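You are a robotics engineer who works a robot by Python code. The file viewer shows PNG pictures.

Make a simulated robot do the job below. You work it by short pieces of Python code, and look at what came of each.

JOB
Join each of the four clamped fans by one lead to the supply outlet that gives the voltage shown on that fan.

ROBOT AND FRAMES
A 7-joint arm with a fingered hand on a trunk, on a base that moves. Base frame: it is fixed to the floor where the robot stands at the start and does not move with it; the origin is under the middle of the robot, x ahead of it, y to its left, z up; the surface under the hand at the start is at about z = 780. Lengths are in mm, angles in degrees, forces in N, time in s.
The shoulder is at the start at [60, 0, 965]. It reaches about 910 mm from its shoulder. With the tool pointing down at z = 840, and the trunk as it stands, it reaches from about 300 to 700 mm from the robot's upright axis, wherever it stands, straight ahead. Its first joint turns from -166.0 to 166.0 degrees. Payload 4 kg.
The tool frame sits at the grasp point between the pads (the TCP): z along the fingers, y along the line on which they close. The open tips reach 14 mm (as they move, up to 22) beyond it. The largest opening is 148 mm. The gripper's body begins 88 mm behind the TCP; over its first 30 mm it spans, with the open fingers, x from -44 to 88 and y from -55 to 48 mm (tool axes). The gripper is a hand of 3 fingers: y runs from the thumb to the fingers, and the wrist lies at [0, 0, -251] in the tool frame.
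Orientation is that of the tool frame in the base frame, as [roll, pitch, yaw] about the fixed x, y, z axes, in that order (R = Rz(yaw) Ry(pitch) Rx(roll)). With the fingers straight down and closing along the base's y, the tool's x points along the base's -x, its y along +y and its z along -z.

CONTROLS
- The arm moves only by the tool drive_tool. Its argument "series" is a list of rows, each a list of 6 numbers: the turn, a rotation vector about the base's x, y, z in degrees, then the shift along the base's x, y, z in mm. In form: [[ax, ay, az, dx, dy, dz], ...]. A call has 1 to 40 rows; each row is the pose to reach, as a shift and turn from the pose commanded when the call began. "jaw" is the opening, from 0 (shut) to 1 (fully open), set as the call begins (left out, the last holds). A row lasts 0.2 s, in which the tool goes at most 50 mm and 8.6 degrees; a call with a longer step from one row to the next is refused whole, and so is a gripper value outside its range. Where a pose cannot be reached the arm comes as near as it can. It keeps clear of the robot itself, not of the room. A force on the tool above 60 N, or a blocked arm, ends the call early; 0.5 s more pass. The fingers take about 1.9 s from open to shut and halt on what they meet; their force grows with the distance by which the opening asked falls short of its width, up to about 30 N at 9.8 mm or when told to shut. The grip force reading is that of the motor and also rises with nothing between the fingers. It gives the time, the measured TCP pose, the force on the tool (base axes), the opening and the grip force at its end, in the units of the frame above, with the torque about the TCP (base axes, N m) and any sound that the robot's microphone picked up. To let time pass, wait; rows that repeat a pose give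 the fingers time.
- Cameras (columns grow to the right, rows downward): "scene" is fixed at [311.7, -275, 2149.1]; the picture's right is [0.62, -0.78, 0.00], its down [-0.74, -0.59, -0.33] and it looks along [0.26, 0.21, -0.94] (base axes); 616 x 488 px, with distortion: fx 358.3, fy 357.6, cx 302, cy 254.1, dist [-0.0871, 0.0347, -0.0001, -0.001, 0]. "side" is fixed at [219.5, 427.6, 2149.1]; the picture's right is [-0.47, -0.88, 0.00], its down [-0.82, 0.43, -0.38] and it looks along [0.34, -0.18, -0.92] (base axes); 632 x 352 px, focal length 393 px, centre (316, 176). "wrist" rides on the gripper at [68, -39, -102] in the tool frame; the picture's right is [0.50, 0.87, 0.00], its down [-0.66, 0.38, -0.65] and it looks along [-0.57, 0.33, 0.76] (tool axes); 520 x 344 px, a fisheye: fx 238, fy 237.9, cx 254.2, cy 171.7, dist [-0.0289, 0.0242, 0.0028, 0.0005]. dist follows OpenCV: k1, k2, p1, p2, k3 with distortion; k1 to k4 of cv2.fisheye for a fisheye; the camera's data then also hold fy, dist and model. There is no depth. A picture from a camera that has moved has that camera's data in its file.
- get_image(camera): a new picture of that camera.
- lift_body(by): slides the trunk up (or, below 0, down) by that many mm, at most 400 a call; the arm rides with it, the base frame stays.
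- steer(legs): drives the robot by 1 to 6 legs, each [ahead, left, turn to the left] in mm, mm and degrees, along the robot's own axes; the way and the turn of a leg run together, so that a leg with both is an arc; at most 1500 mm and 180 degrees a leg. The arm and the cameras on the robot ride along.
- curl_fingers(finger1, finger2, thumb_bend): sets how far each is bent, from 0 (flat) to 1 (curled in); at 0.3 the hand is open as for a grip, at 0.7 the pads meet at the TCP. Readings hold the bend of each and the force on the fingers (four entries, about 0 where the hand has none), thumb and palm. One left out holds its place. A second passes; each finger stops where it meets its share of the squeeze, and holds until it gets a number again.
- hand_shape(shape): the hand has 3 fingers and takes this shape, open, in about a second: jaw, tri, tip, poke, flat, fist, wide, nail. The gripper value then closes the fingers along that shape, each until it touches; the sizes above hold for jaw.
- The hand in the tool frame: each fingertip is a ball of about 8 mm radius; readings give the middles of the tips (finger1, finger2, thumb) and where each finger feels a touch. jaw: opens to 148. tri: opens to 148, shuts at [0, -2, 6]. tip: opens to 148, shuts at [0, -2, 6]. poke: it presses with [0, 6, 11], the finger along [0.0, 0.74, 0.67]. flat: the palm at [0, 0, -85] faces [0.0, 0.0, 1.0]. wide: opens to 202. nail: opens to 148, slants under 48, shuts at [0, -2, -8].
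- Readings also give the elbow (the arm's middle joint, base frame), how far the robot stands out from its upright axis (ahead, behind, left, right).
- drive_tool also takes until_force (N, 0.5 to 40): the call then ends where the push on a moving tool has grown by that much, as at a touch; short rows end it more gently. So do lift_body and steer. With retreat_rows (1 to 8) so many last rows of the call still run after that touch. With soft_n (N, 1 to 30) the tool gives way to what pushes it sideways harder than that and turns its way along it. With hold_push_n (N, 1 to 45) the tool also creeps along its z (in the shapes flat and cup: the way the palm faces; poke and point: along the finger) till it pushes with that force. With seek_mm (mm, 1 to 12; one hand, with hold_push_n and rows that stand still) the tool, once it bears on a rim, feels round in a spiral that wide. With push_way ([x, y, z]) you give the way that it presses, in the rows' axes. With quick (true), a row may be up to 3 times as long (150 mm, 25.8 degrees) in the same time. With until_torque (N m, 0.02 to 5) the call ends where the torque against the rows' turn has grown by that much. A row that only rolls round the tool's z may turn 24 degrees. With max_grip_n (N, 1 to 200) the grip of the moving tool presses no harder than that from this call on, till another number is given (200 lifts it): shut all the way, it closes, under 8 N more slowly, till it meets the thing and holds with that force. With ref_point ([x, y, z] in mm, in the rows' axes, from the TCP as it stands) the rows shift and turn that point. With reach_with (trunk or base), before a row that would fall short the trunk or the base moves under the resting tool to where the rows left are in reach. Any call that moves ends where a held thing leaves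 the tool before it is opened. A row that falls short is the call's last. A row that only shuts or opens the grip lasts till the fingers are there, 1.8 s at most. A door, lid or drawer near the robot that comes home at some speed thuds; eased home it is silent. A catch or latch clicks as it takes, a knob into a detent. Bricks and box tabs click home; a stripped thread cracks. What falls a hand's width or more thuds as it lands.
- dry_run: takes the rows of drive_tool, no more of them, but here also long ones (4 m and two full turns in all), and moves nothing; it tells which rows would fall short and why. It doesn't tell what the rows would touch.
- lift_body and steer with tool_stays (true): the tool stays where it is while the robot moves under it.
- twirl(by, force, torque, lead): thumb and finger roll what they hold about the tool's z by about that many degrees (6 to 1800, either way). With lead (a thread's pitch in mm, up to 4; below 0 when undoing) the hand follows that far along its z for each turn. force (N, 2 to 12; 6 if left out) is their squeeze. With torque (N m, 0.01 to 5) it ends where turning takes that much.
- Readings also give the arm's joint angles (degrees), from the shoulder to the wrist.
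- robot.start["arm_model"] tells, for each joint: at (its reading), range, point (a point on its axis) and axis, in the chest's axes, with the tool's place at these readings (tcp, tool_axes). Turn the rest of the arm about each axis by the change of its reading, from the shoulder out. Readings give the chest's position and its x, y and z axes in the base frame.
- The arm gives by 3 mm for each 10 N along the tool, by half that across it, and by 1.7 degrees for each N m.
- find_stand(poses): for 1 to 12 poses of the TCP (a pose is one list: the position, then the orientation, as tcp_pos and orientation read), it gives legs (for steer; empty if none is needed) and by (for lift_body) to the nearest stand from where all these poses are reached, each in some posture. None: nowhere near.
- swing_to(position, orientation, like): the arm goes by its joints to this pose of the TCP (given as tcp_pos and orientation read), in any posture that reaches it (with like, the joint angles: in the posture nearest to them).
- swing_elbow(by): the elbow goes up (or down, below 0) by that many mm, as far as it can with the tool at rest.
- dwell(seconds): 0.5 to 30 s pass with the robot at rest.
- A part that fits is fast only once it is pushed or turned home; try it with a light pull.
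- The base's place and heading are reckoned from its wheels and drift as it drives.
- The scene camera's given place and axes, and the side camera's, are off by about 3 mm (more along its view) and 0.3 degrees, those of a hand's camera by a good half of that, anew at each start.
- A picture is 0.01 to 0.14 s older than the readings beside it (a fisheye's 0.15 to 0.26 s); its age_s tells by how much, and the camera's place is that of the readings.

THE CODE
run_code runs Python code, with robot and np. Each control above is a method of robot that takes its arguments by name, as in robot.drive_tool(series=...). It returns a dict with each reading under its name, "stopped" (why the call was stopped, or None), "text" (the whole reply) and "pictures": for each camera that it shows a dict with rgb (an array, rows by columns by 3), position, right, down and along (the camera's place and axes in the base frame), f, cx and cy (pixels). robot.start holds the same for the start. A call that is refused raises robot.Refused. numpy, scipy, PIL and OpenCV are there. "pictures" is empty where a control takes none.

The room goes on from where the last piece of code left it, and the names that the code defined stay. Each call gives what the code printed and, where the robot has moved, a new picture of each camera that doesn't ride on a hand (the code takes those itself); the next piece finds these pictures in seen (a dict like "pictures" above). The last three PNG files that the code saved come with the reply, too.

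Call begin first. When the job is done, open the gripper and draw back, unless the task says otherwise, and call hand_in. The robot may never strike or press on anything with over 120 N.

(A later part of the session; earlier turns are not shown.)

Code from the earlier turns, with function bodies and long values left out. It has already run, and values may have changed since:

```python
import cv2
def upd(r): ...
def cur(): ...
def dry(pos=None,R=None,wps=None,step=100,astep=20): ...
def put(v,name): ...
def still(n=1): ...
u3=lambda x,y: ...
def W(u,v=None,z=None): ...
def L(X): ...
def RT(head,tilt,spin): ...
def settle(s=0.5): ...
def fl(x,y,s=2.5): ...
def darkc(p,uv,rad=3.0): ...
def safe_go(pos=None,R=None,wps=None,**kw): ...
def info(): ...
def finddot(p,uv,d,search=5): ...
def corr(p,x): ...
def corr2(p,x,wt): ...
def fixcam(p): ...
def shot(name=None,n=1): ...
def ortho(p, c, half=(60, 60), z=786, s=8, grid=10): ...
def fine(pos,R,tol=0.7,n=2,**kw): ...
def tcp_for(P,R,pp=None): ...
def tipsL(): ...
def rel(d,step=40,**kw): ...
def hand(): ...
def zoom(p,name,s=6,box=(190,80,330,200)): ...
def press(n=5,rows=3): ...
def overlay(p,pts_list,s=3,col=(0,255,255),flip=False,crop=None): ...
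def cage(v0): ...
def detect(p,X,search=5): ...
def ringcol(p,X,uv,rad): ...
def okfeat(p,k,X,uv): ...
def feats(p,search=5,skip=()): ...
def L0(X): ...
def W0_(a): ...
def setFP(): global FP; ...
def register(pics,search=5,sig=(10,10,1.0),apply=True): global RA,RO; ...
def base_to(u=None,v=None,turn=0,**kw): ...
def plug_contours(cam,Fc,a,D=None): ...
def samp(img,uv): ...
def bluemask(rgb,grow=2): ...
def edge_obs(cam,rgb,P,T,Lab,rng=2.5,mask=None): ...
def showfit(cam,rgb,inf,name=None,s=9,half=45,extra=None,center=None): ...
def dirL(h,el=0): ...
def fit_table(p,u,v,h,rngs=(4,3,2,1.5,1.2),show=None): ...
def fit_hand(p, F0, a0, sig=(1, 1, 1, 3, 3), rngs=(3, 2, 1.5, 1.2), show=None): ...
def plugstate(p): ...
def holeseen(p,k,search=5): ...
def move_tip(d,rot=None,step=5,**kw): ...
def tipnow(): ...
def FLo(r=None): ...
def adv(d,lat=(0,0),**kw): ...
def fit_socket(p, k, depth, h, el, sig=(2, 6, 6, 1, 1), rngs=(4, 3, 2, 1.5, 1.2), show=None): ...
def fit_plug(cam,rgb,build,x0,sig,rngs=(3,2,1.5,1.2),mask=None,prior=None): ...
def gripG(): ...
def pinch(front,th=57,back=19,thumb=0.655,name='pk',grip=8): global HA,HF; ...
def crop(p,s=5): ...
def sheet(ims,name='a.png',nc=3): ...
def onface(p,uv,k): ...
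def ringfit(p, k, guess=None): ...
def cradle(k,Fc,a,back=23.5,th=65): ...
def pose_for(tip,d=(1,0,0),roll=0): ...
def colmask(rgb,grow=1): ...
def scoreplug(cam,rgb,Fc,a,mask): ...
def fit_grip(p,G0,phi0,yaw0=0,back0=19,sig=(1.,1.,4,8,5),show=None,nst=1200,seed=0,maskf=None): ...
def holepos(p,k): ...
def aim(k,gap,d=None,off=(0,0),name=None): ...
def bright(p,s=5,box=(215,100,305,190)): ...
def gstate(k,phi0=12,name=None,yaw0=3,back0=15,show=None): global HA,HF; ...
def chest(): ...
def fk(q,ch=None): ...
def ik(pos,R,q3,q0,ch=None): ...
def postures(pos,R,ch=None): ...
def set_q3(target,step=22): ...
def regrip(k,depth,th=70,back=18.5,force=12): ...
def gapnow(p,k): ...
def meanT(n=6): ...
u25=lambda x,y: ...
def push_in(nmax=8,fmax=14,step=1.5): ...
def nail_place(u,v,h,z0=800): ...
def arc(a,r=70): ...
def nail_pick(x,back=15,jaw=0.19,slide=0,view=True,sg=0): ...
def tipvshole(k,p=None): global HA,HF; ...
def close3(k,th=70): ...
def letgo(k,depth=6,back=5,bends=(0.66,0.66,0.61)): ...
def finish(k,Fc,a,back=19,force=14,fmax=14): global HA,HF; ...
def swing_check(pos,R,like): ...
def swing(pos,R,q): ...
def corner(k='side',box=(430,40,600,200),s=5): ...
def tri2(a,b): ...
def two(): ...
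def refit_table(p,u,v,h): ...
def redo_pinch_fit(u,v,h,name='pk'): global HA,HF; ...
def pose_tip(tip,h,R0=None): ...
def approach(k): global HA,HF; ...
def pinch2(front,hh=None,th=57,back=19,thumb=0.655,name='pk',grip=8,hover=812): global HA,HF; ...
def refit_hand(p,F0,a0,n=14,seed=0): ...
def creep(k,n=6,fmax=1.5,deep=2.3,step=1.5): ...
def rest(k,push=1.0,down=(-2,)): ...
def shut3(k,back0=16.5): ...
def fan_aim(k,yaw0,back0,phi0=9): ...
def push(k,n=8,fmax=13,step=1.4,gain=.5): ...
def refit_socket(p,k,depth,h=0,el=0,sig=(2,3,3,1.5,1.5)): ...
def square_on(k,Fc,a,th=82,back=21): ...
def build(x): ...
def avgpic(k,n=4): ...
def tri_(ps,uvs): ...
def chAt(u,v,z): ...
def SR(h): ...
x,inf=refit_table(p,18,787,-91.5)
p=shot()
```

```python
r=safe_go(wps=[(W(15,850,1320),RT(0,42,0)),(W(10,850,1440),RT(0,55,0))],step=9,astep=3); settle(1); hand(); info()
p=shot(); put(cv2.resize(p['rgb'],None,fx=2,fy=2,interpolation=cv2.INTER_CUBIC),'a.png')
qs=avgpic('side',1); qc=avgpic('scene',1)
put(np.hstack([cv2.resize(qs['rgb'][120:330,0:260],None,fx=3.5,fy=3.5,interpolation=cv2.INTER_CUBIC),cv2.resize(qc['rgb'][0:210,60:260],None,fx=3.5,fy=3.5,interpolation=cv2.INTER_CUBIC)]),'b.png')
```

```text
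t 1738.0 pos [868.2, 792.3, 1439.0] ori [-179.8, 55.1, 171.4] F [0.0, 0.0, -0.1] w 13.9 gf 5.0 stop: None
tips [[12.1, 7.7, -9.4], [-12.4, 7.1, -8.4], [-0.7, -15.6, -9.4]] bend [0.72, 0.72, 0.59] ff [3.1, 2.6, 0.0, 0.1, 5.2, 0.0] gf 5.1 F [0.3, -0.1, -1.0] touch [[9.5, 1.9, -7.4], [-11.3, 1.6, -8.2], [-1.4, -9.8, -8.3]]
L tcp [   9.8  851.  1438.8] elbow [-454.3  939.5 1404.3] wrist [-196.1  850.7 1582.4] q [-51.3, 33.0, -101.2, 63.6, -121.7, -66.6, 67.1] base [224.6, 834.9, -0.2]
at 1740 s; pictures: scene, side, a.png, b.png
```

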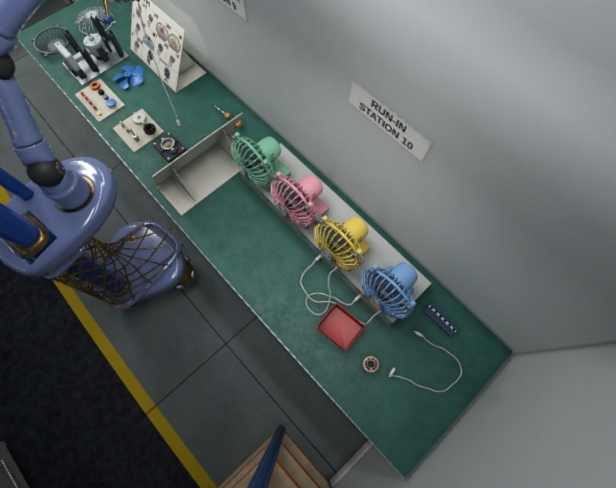

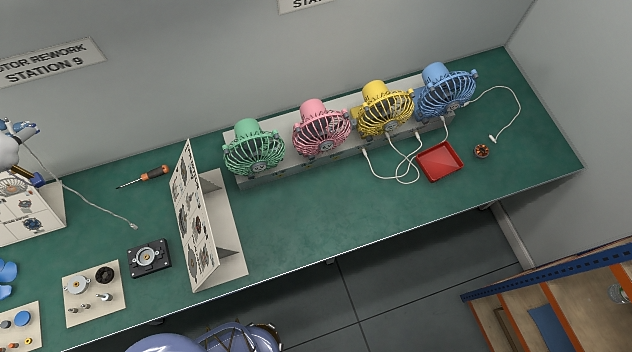

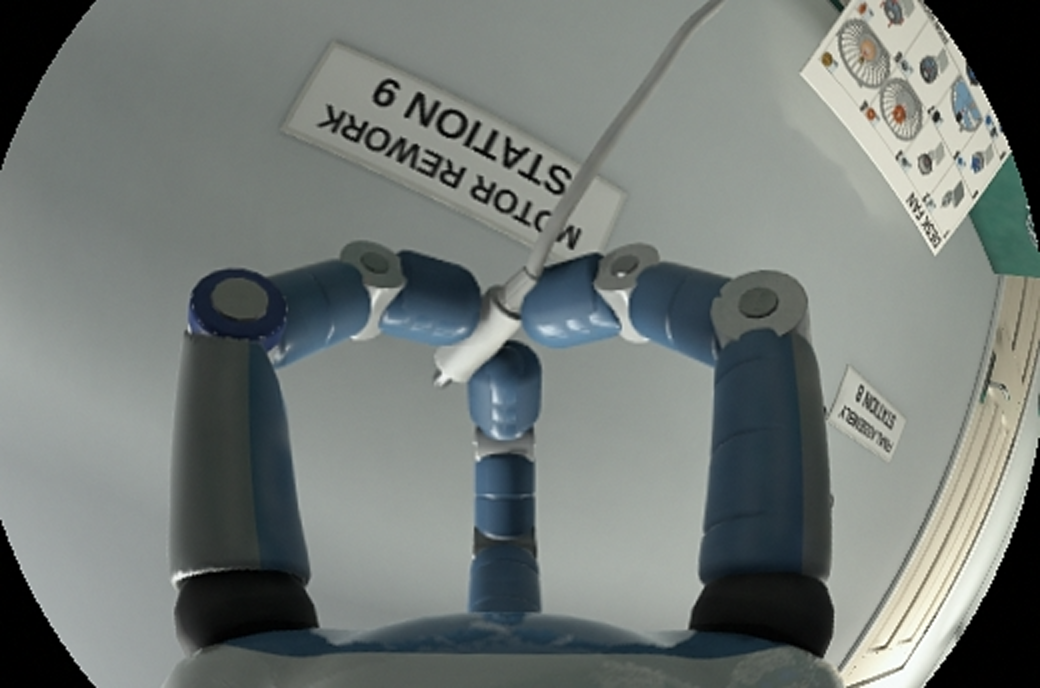

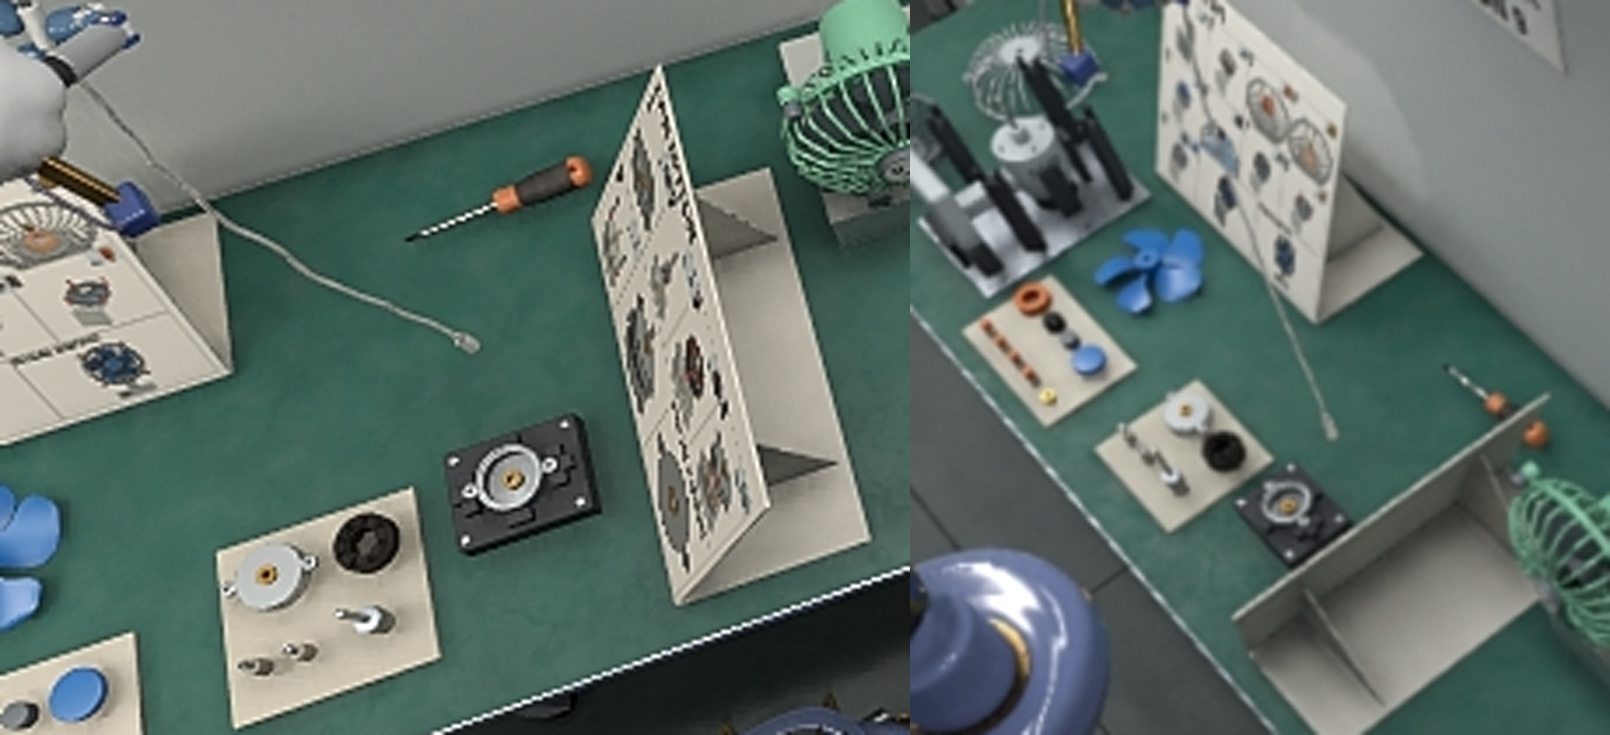

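```python
print('hanging plug',L(tri_([qs,qc],[(134.3,218),(180,122.3)])))
wps=[(W(-60,840,1550),RT(0,68,0)),(W(-135,830,1680),RT(0,82,0))]
d=dry(wps=wps,step=20,astep=5)
r=safe_go(wps=wps,step=8,astep=3); settle(1); hand(); info()
qs=avgpic('side',1); qc=avgpic('scene',1)
put(np.hstack([cv2.resize(qs['rgb'][120:330,0:260],None,fx=3.5,fy=3.5,interpolation=cv2.INTER_CUBIC),cv2.resize(qc['rgb'][0:210,60:260],None,fx=3.5,fy=3.5,interpolation=cv2.INTER_CUBIC)]),'b.png')
```

```text
hanging plug [-52.8 820.7 933.1]
every row is in reach
fingertips at the last pose, as now bent (base frame): [[711.0, 801.0, 1669.0], [714.0, 799.0, 1693.0], [709.0, 778.0, 1681.0]]
t 1751.3 pos [721.1, 792.8, 1680.8] ori [-179.9, 81.7, 171.1] F [0.6, -0.8, -0.3] w 14.4 gf 4.9 stop: None
tips [[12.1, 7.7, -9.4], [-12.3, 5.7, -9.7], [-0.7, -15.6, -9.4]] bend [0.72, 0.72, 0.59] ff [3.1, 2.7, 0.0, 0.0, 5.3, 0.0] gf 5.0 F [-0.2, -0.6, 0.6] touch [[9.1, 0.7, -7.9], [-10.8, 0.2, -7.3], [-2.1, -9.9, -7.9]]
L tcp [-135.5  828.9 1680.8] elbow [-537.9  907.  1437. ] wrist [-384.   829.2 1716.2] q [-74.7, 23.2, -135.8, 51.3, -117.7, -66.9, 69.3] base [224.6, 834.9, -0.2]
at 1753 s; pictures: scene, side, b.png
```

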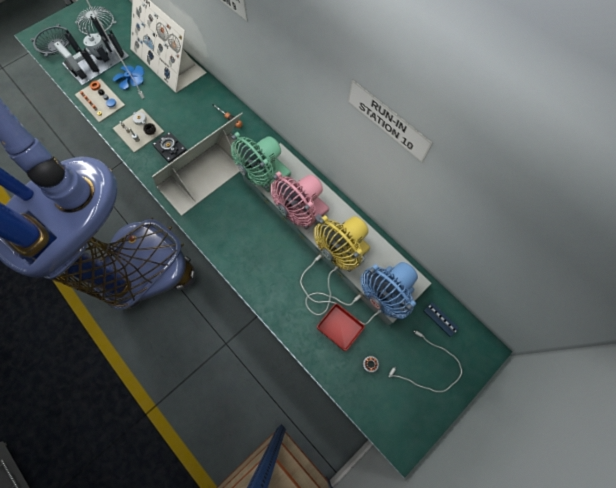

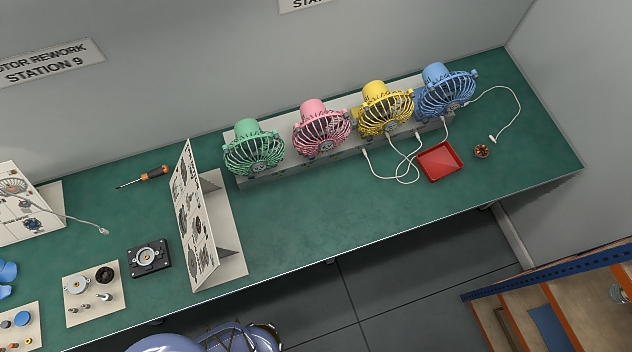

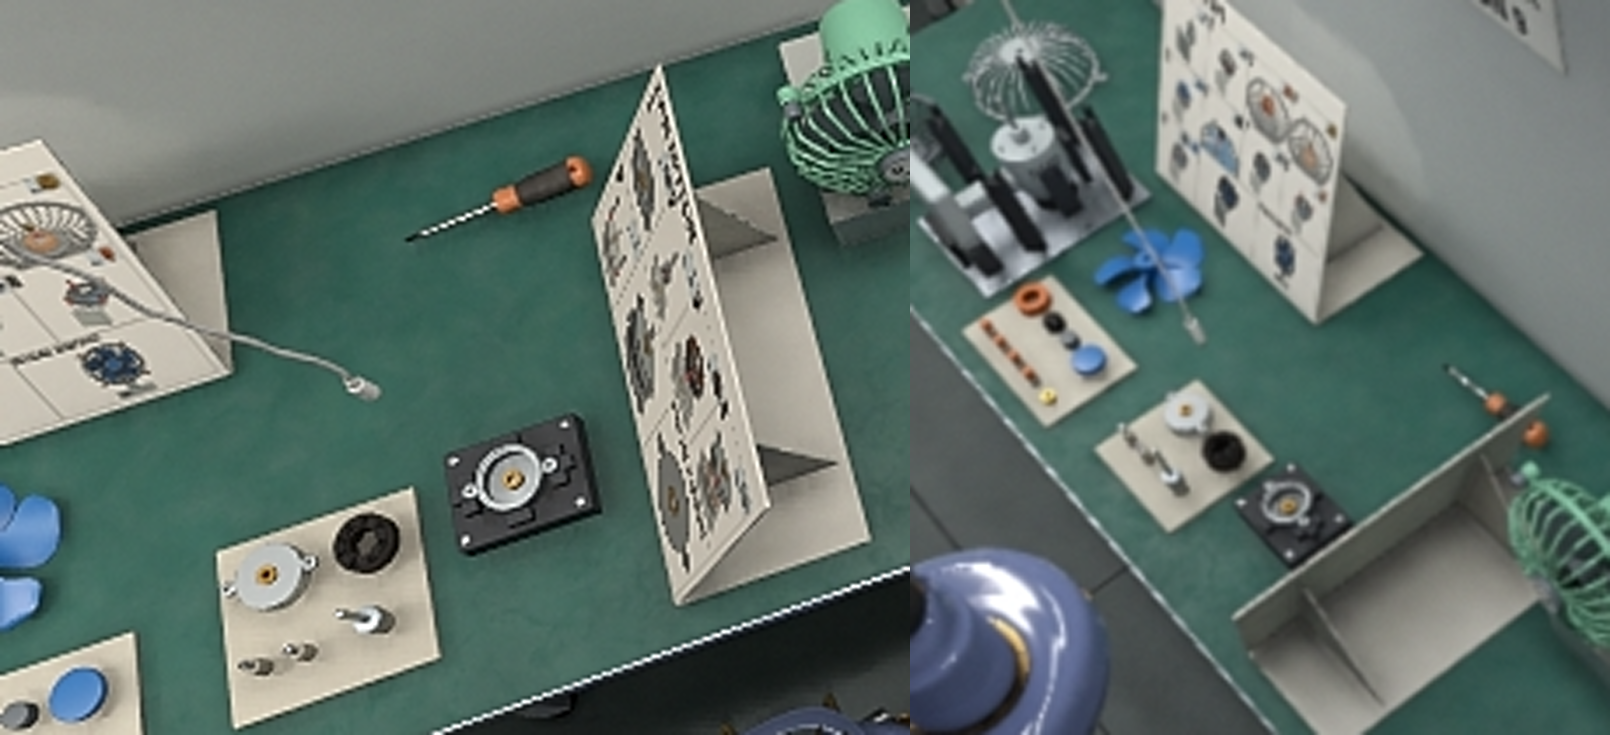

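```python
print('hanging plug',L(tri_([qs,qc],[(365/3.5,120+390/3.5),(60+(1194-910)/3.5,327/3.5)])))
r=base_to(u=-745,v=200,until_force=15); settle(2); hand(); info()
p=shot(); put(cv2.resize(p['rgb'],None,fx=2,fy=2,interpolation=cv2.INTER_CUBIC),'a.png')
```

```text
hanging plug [-145.8  828.9 1147.1]
t 1765.5 pos [524.1, 227.2, 1680.5] ori [179.9, 81.9, 171.8] F [-0.3, -0.6, -0.1] w 14.4 gf 4.8 stop: None
base L [-738.2  195.4    0. ] 0.8
tips [[12.1, 7.7, -9.4], [-12.3, 5.7, -9.7], [-0.7, -15.6, -9.4]] bend [0.72, 0.72, 0.59] ff [2.9, 2.6, 0.0, 0.0, 5.2, 0.0] gf 4.3 F [0.2, 0.0, -1.5] touch [[8.7, 0.6, -7.4], [-10.7, -0.2, -8.3], [-0.7, -10.3, -7.9]]
L tcp [-242.7  239.3 1680.6] elbow [-644.   311.3 1436.9] wrist [-491.1  236.2 1716.4] q [-74.5, 23.1, -135.7, 51.0, -117.7, -67.0, 69.4] base [27.7, 260.3, 0.8]
at 1768 s; pictures: scene, side, a.png
```

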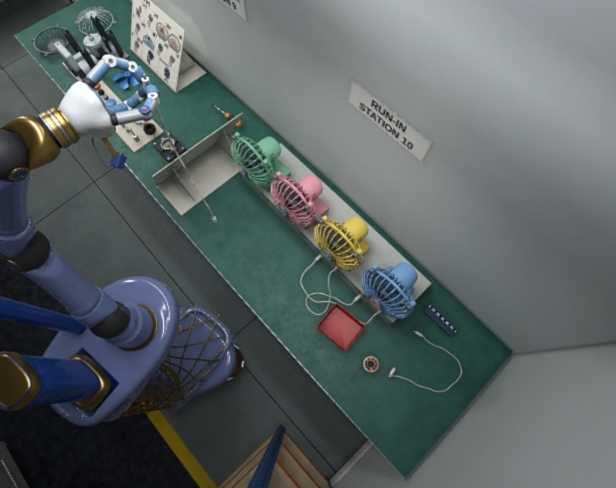

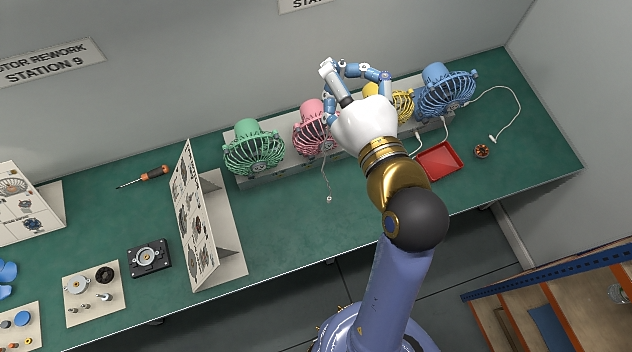

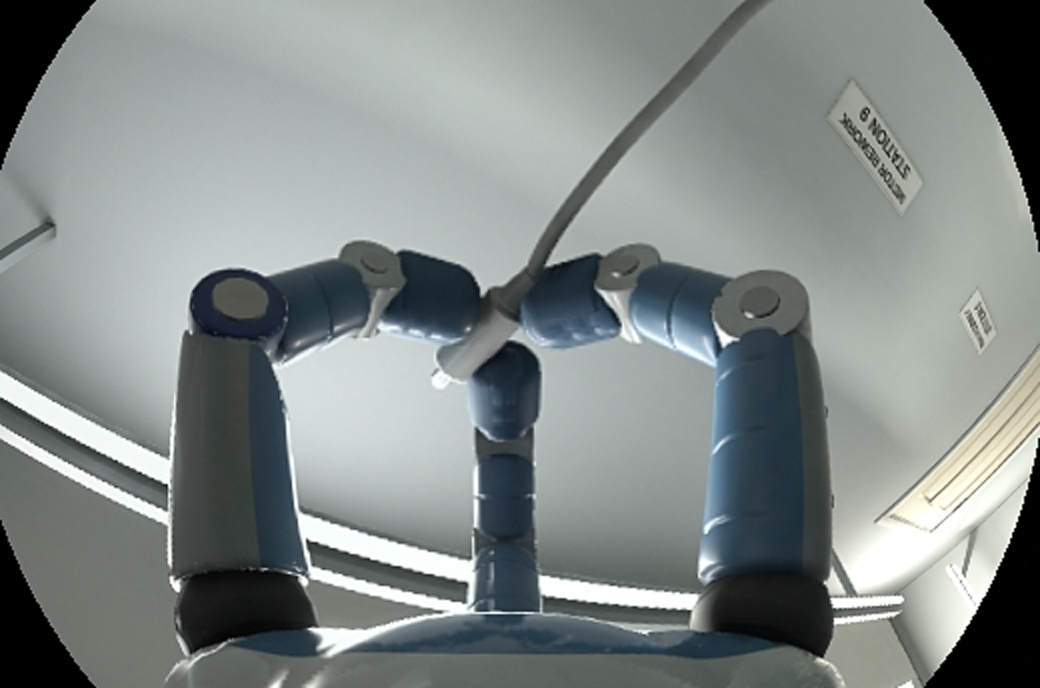

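```python
wps=[(W(-170,190,1520),RT(0,68,0)),(W(-95,140,1350),RT(0,55,0))]
r=safe_go(wps=wps,step=11,astep=3); settle(4); hand(); info()
qs=avgpic('side',1); qc=avgpic('scene',1)
put(np.hstack([cv2.resize(qs['rgb'][130:280,250:430],None,fx=5,fy=5,interpolation=cv2.INTER_CUBIC),cv2.resize(qc['rgb'][160:310,170:350],None,fx=5,fy=5,interpolation=cv2.INTER_CUBIC)]),'b.png')
```

```text
t 1775.1 pos [654.7, 105.3, 1349.2] ori [179.9, 55.0, 171.0] F [0.5, -0.6, 0.4] w 14.5 gf 4.8 stop: None
tips [[12.9, 5.7, -8.6], [-12.3, 5.7, -9.7], [-0.7, -15.6, -9.4]] bend [0.72, 0.73, 0.59] ff [2.8, 2.7, 0.1, 0.1, 5.2, 0.0] gf 5.1 F [0.0, -0.4, -0.4] touch [[9.2, 0.6, -7.7], [-11.6, -0.4, -8.1], [-1.8, -9.9, -8.6]]
L tcp [ -94.6  139.7 1349. ] elbow [-572.4  303.9 1424.6] wrist [-300.2  139.5 1493. ] q [-47.5, 24.8, -93.4, 85.1, -119.6, -51.9, 45.3] base [27.7, 260.3, 0.8]
at 1779 s; pictures: scene, side, b.png
```

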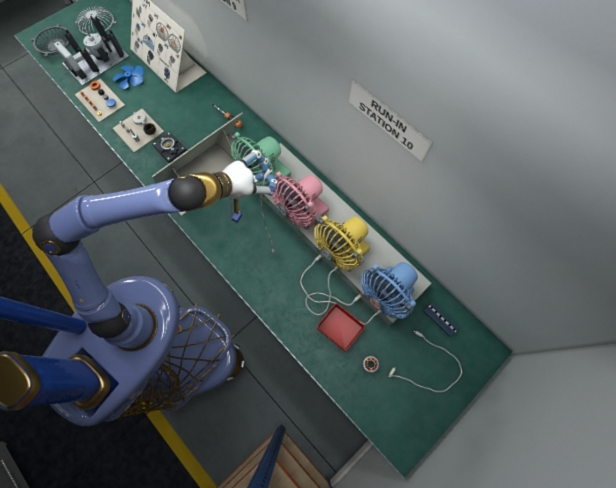

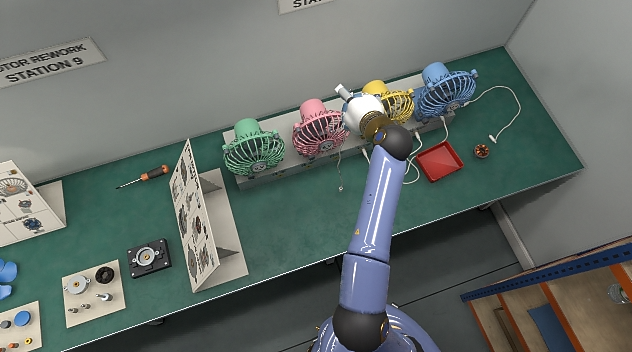

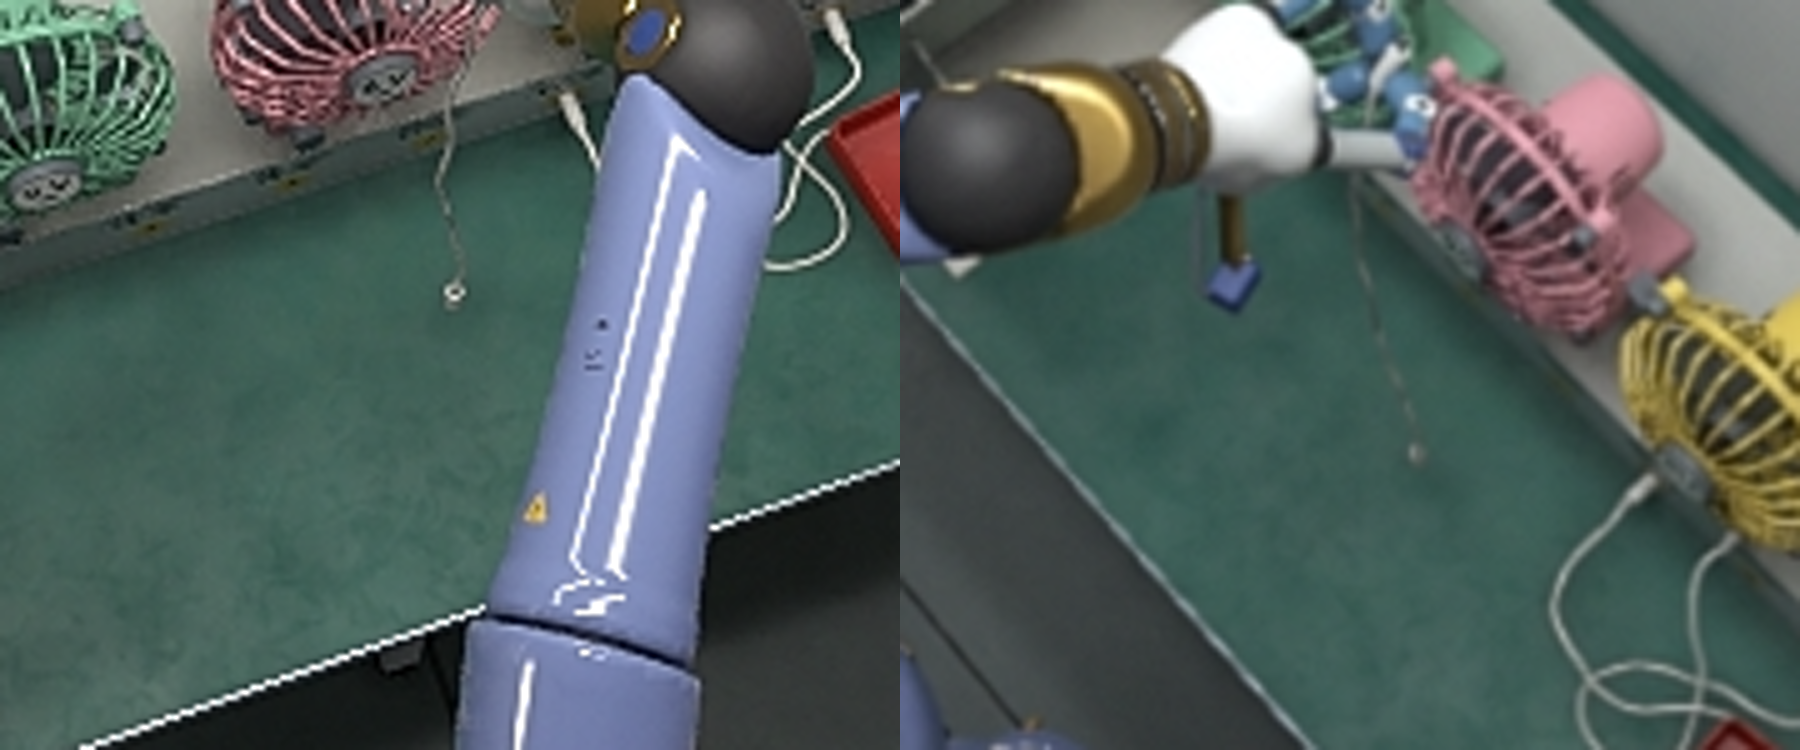

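```python
print('hanging plug',L(tri_([qs,qc],[(340.8-.4,188.6-.4),(273.2-.4,250.8-.4)])))
wps=[(W(-90,140,1322),RT(0,55,0)),(W(-150,140,1285),RT(0,52,0)),(W(-225,145,1215),RT(0,45,0))]
r=safe_go(wps=wps,step=7,astep=3); settle(1); hand(); info()
qs=avgpic('side',1); qc=avgpic('scene',1)
put(np.hstack([ortho(q,(-170,200),(180,220),z=785,s=2,grid=50) for q in(qs,qc)]),'b.png')
```

```text
hanging plug [-131.3  144.1  830.4]
t 1785.6 pos [527.4, 133.0, 1217.2] ori [-179.8, 45.1, 171.1] F [0.5, 0.7, 0.2] w 14.4 gf 4.8 stop: None
tips [[12.9, 5.7, -8.6], [-12.3, 5.7, -9.7], [-0.7, -15.6, -9.4]] bend [0.72, 0.73, 0.59] ff [2.7, 2.8, 0.0, 0.0, 5.1, 0.0] gf 5.2 F [0.9, 0.0, -0.2] touch [[10.6, 0.7, -6.5], [-11.0, 0.2, -8.6], [-0.3, -9.2, -8.1]]
L tcp [-224.8  147.1 1217.4] elbow [-651.6  355.7 1424.9] wrist [-402.2  147.2 1394.9] q [-80.9, 29.5, -124.5, 119.7, -116.9, -49.7, 29.6] base [27.7, 260.3, 0.8]
at 1787 s; pictures: scene, side, b.png
```

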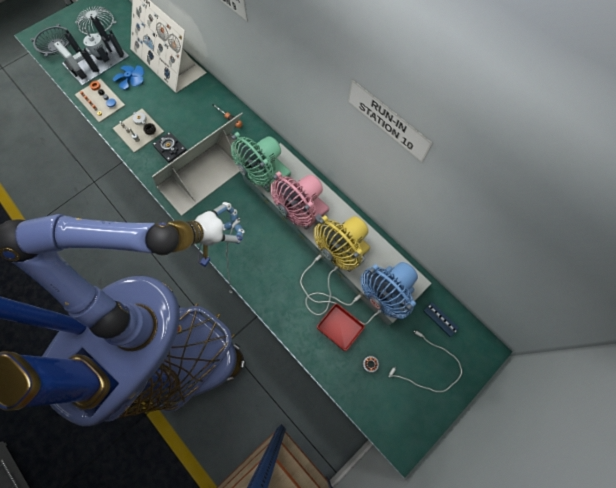

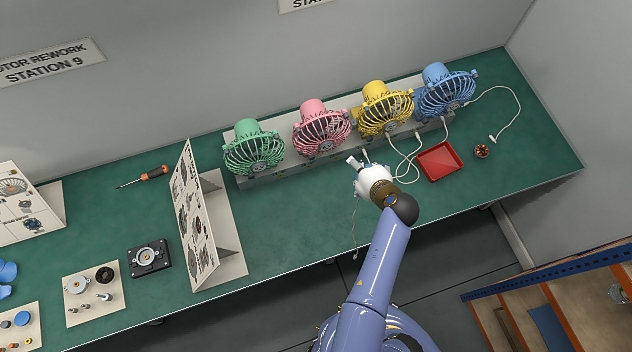

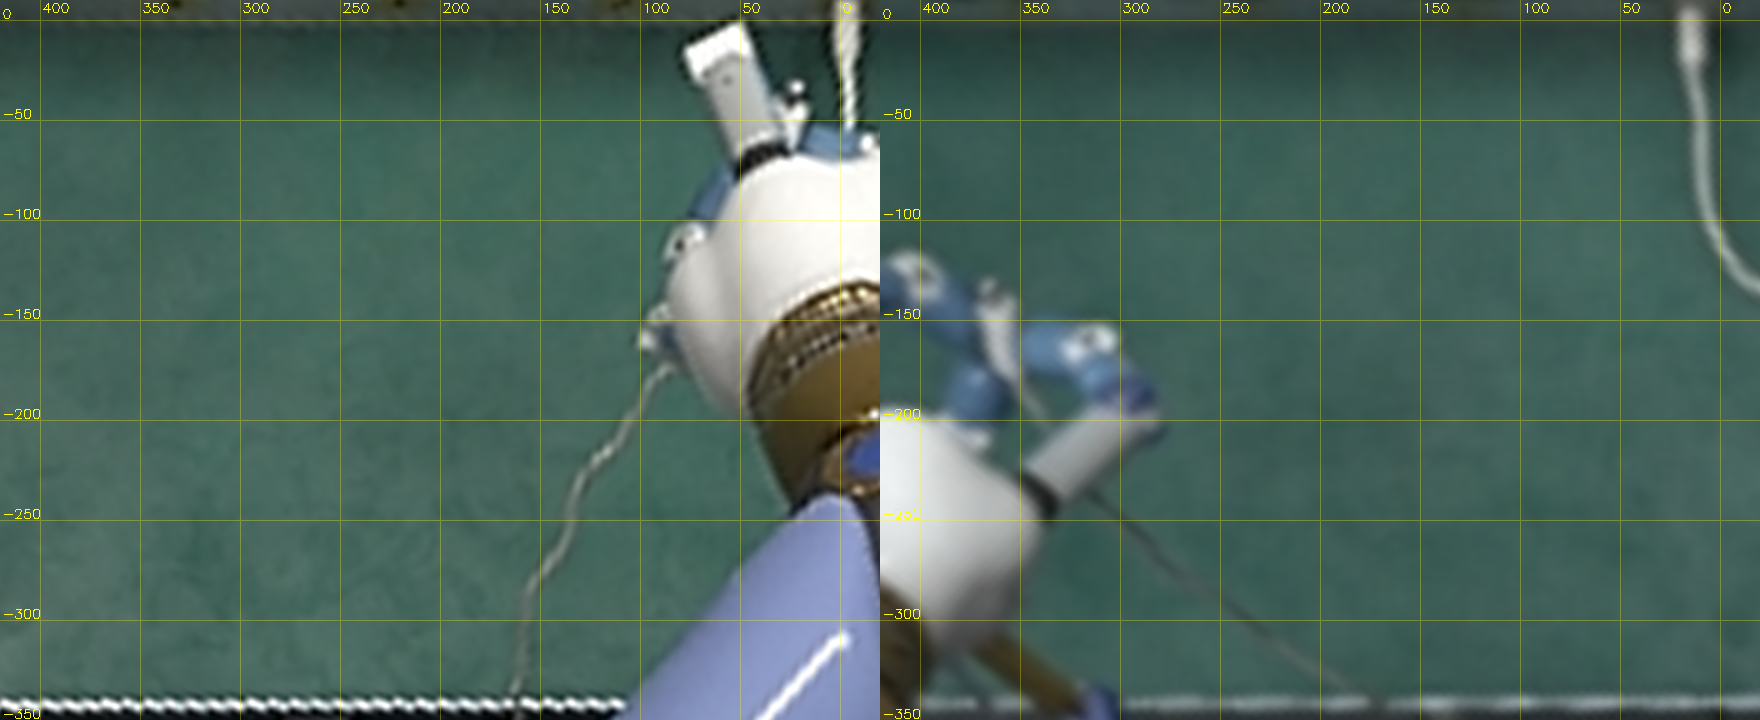

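```python
wps=[(W(-300,160,1225),RT(0,35,0)),(W(-345,165,1260),RT(0,35,0)),(W(-350,165,1380),RT(0,45,0))]
d=dry(wps=wps,step=20,astep=5)
r=safe_go(wps=wps,step=8,astep=3); settle(2); hand(); info()
qs=avgpic('side',1); qc=avgpic('scene',1)
put(np.hstack([cv2.resize(qs['rgb'][170:320,270:450],None,fx=5,fy=5,interpolation=cv2.INTER_CUBIC),cv2.resize(qc['rgb'][200:350,130:310],None,fx=5,fy=5,interpolation=cv2.INTER_CUBIC)]),'b.png')
p=shot(); put(cv2.resize(p['rgb'],None,fx=2,fy=2,interpolation=cv2.INTER_CUBIC),'a.png')
```

```text
would fall short: row 9, 10, 11, 12, 13, 14 (row 9: joint 3 at its end (1 is at the shoulder); short by 9.0 mm and 1.0 degrees; another posture of the arm reaches the last pose; with reach_with the robot looks for a place from which the rows are in reach)
fingertips at the last pose, as now bent (base frame): [[392.0, 178.0, 1376.0], [409.0, 175.0, 1393.0], [397.0, 154.0, 1385.0]]
DRY: would fall short: row 23, 24, 25, 26, 27, 28, 29, 30, 31, 32, 33, 34 (row 23: joint 3 at its end (1 is at the shoulder); short by 9.0 mm and 1.0 degrees; another posture of the arm reaches the last pose; with reach_with the robot looks for a place from which the rows are in reach)
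fingertips at the last pose, as now bent (base frame): [[392.0, 178.0, 1376.0], [409.0, 175.0, 1393.0], [397.0, 154.0, 1385.0]]
Traceback (most recent call last):
  File "code271", line 3, in <module>
    r=safe_go(wps=wps,step=8,astep=3); settle(2); hand(); info()
  File "code12", line 7, in safe_go
    print('DRY:',d['text']); raise RuntimeError('not reachable')
                             ^^^^^^^^^^^^^^^^^^^^^^^^^^^^^^^^^^^
RuntimeError: not reachable
at 1791 s; pictures: scene, side
```

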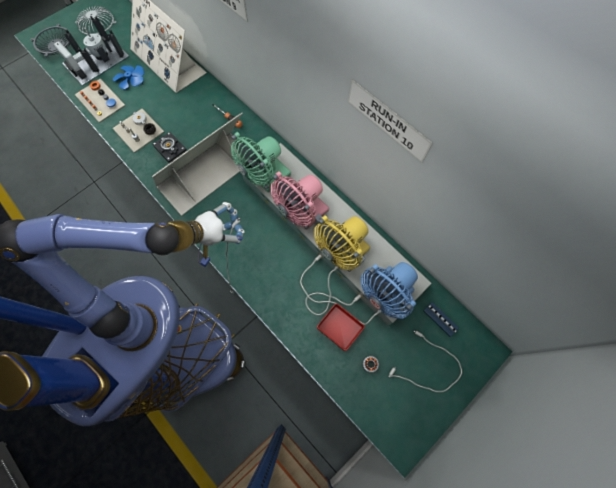

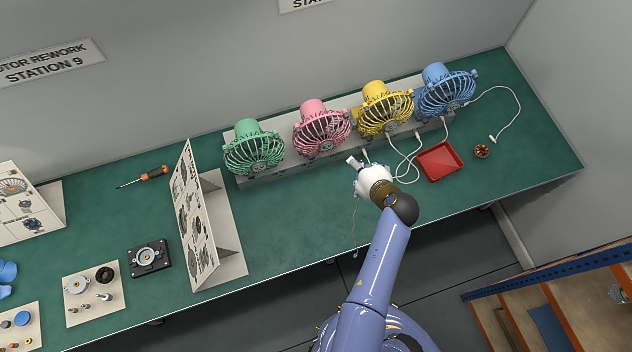

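```python
r=base_to(u=-868,v=205,until_force=10); settle(1); info()
P=L(cur()[0])
r=safe_go(W(P[0],P[1],1365),RT(0,50,0),step=8,astep=3); settle(2); hand(); info()
qs=avgpic('side',1); qc=avgpic('scene',1)
put(np.hstack([cv2.resize(qs['rgb'][170:320,270:450],None,fx=5,fy=5,interpolation=cv2.INTER_CUBIC),cv2.resize(qc['rgb'][200:350,130:310],None,fx=5,fy=5,interpolation=cv2.INTER_CUBIC)]),'b.png')
p=shot(); put(cv2.resize(p['rgb'],None,fx=2,fy=2,interpolation=cv2.INTER_CUBIC),'a.png')
```

```text
t 1797.9 pos [401.8, 165.4, 1217.5] ori [-179.9, 45.0, 171.3] F [-0.7, -0.2, -0.6] w 14.4 gf 4.8 stop: None
base L [-865.8  208.2    0. ] 0.9
L tcp [-353.8  159.3 1217.5] elbow [-779.   366.8 1422.3] wrist [-531.3  159.  1395. ] q [-80.9, 29.5, -124.5, 119.7, -116.9, -49.7, 29.6] base [-96.3, 292.5, 0.9]
t 1803.3 pos [402.2, 163.7, 1366.6] ori [-179.8, 49.8, 171.0] F [-0.8, -0.9, 0.6] w 14.4 gf 4.9 stop: None
tips [[12.9, 5.7, -8.6], [-12.3, 5.7, -9.7], [-0.7, -15.6, -9.4]] bend [0.72, 0.73, 0.59] ff [2.7, 2.7, 0.0, 0.0, 5.2, 0.1] gf 4.6 F [0.1, -0.1, 0.1] touch [[9.5, 1.1, -6.5], [-11.6, 0.2, -7.4], [-0.9, -10.7, -8.4]]
L tcp [-353.3  157.8 1366.3] elbow [-775.9  362.7 1425.6] wrist [-545.   159.  1528.3] q [-78.4, 29.6, -132.7, 97.7, -123.1, -66.2, 42.7] base [-96.3, 292.5, 0.9]
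at 1805 s; pictures: scene, side, b.png, a.png
```

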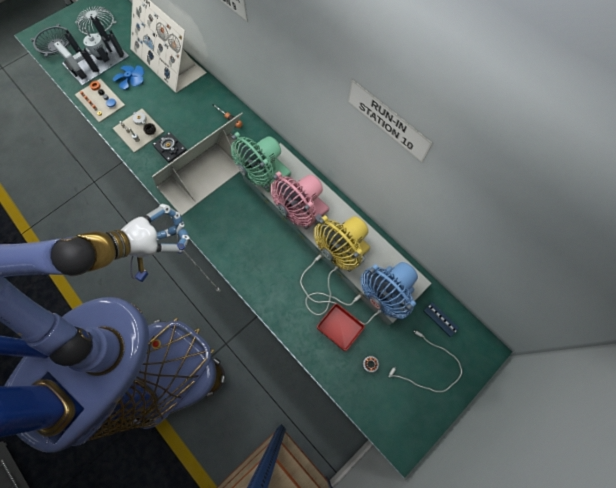

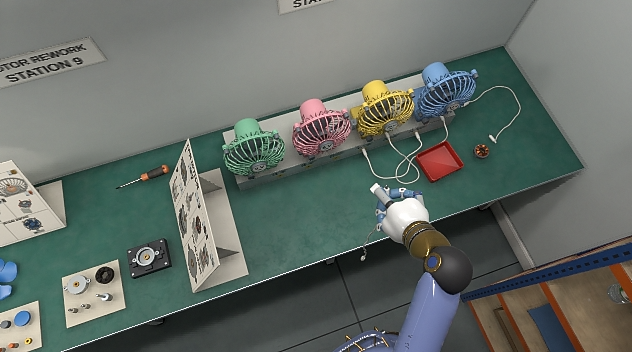

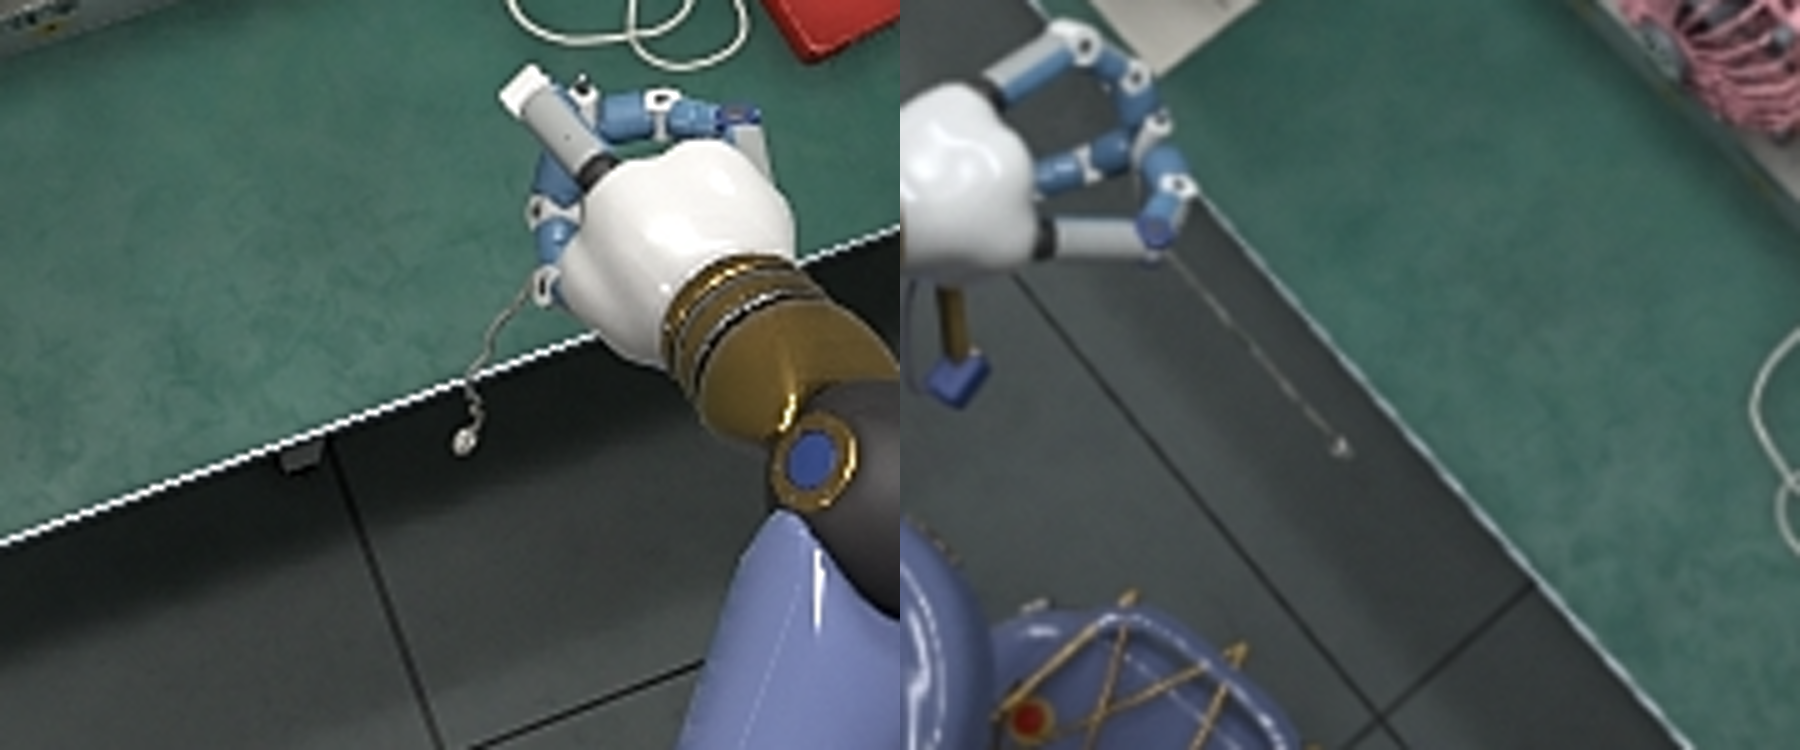

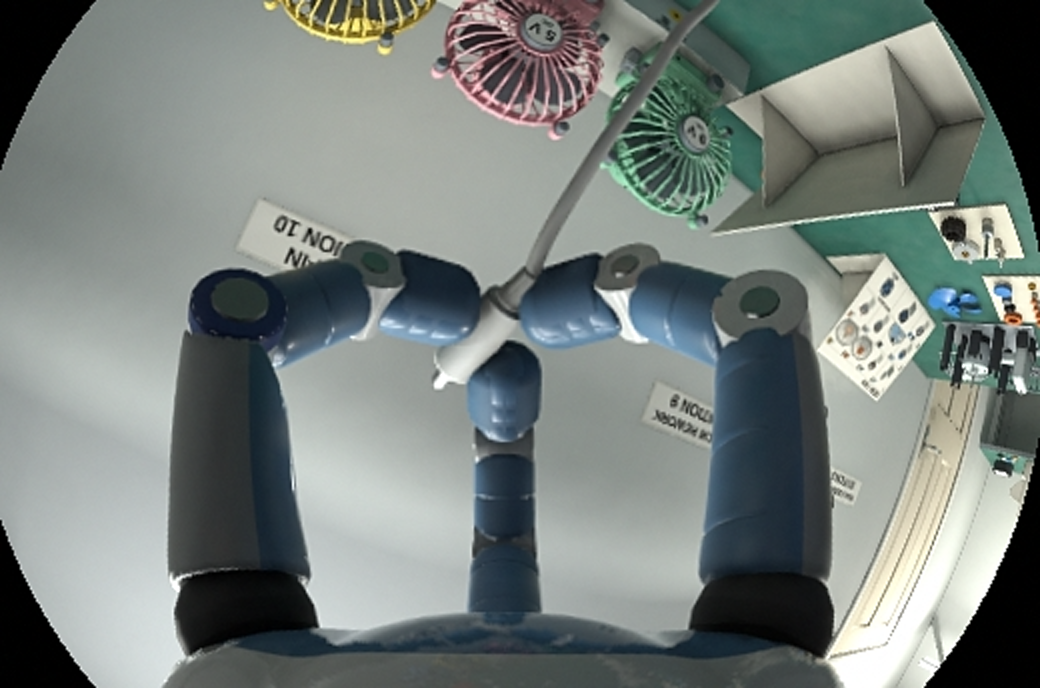

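```python
r=base_to(u=-745,v=200,until_force=10); settle(1)
r=safe_go(W(-72,55,1345),RT(0,58,0),step=8,astep=3,quiet=True); settle(3); info()
def two(c=(-170,200),half=(180,230),s=1.9):
    return np.hstack([ortho(avgpic(k,1),c,half,z=785,s=s,grid=50) for k in('side','scene')])
ims=[]
for P,t in[((-80,85,1316),57),((-100,150,1295),55)]:
    safe_go(W(P),RT(0,t,0),step=5,astep=2,quiet=True); settle(1); ims.append(two(half=(180,200),s=1.7))
put(np.vstack(ims),'b.png'); info()
```

```text
t 1808.5 pos [520.7, 134.2, 1365.9] ori [-179.9, 49.8, 170.9] F [0.0, 0.1, 1.0] w 14.4 gf 4.3 stop: None
base L [-743.6  200.5    0. ] 0.8
L tcp [ -71.4   55.6 1343.3] elbow [-536.7  254.1 1419.9] wrist [-284.7   56.1 1475.6] q [-19.4, 24.9, -72.8, 77.9, -112.2, -52.6, 35.5] base [23.0, 266.1, 0.8]
L tcp [ -99.4  151.8 1295.8] elbow [-597.1  292.6 1435.4] wrist [-305.2  150.9 1439.4] q [-51.4, 19.6, -87.1, 95.0, -122.3, -39.0, 41.9] base [23.0, 266.1, 0.8]
at 1826 s; pictures: scene, side, b.png
```

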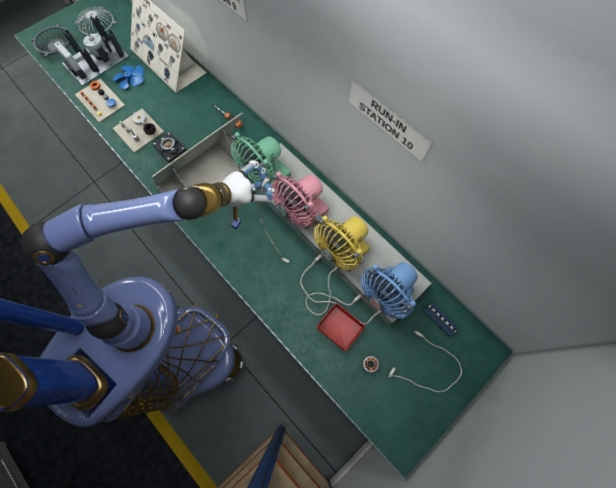

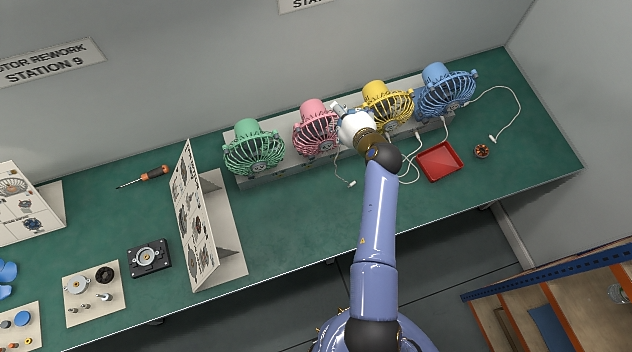

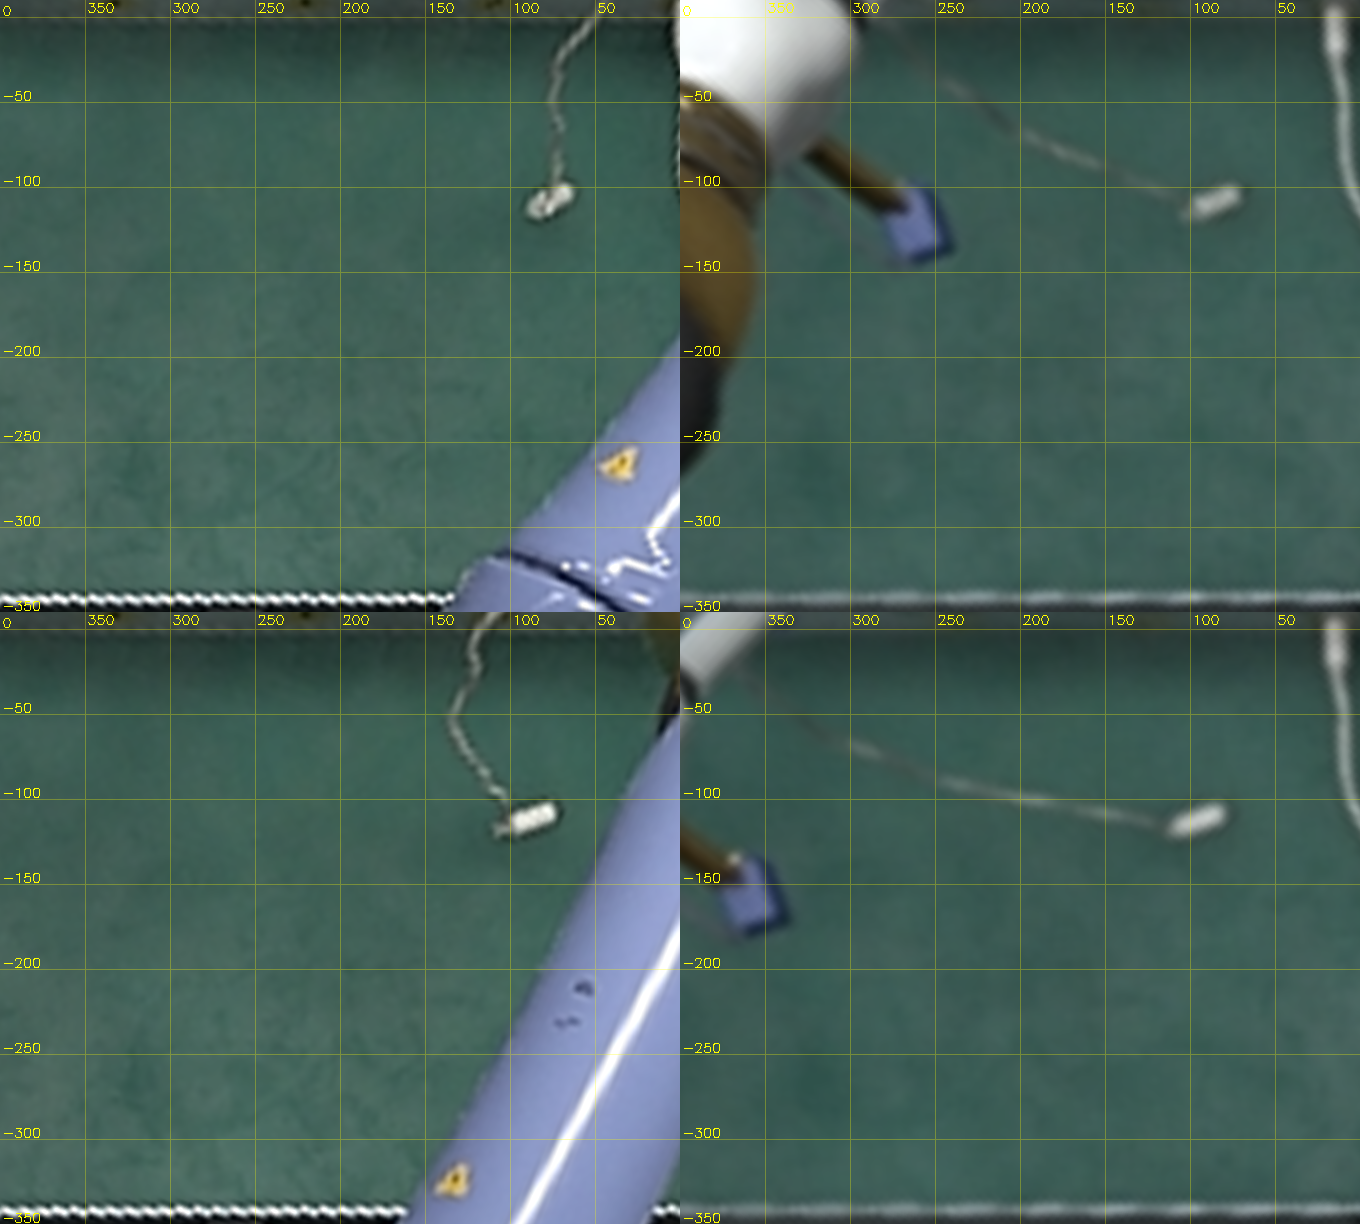

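```python
ims=[]
for P,t in[((-120,230,1275),53),((-145,310,1235),49)]:
    safe_go(W(P),RT(0,t,0),step=5,astep=2,quiet=True); settle(1); ims.append(two(half=(180,200),s=1.7))
put(np.vstack(ims),'b.png'); info()
```

```text
L tcp [-146.   309.3 1234. ] elbow [-649.4  388.7 1403.4] wrist [-334.9  307.  1399.3] q [-80.0, 33.7, -101.5, 105.1, -123.9, -38.7, 59.5] base [23.0, 266.1, 0.8]
at 1836 s; pictures: scene, side, b.png
```

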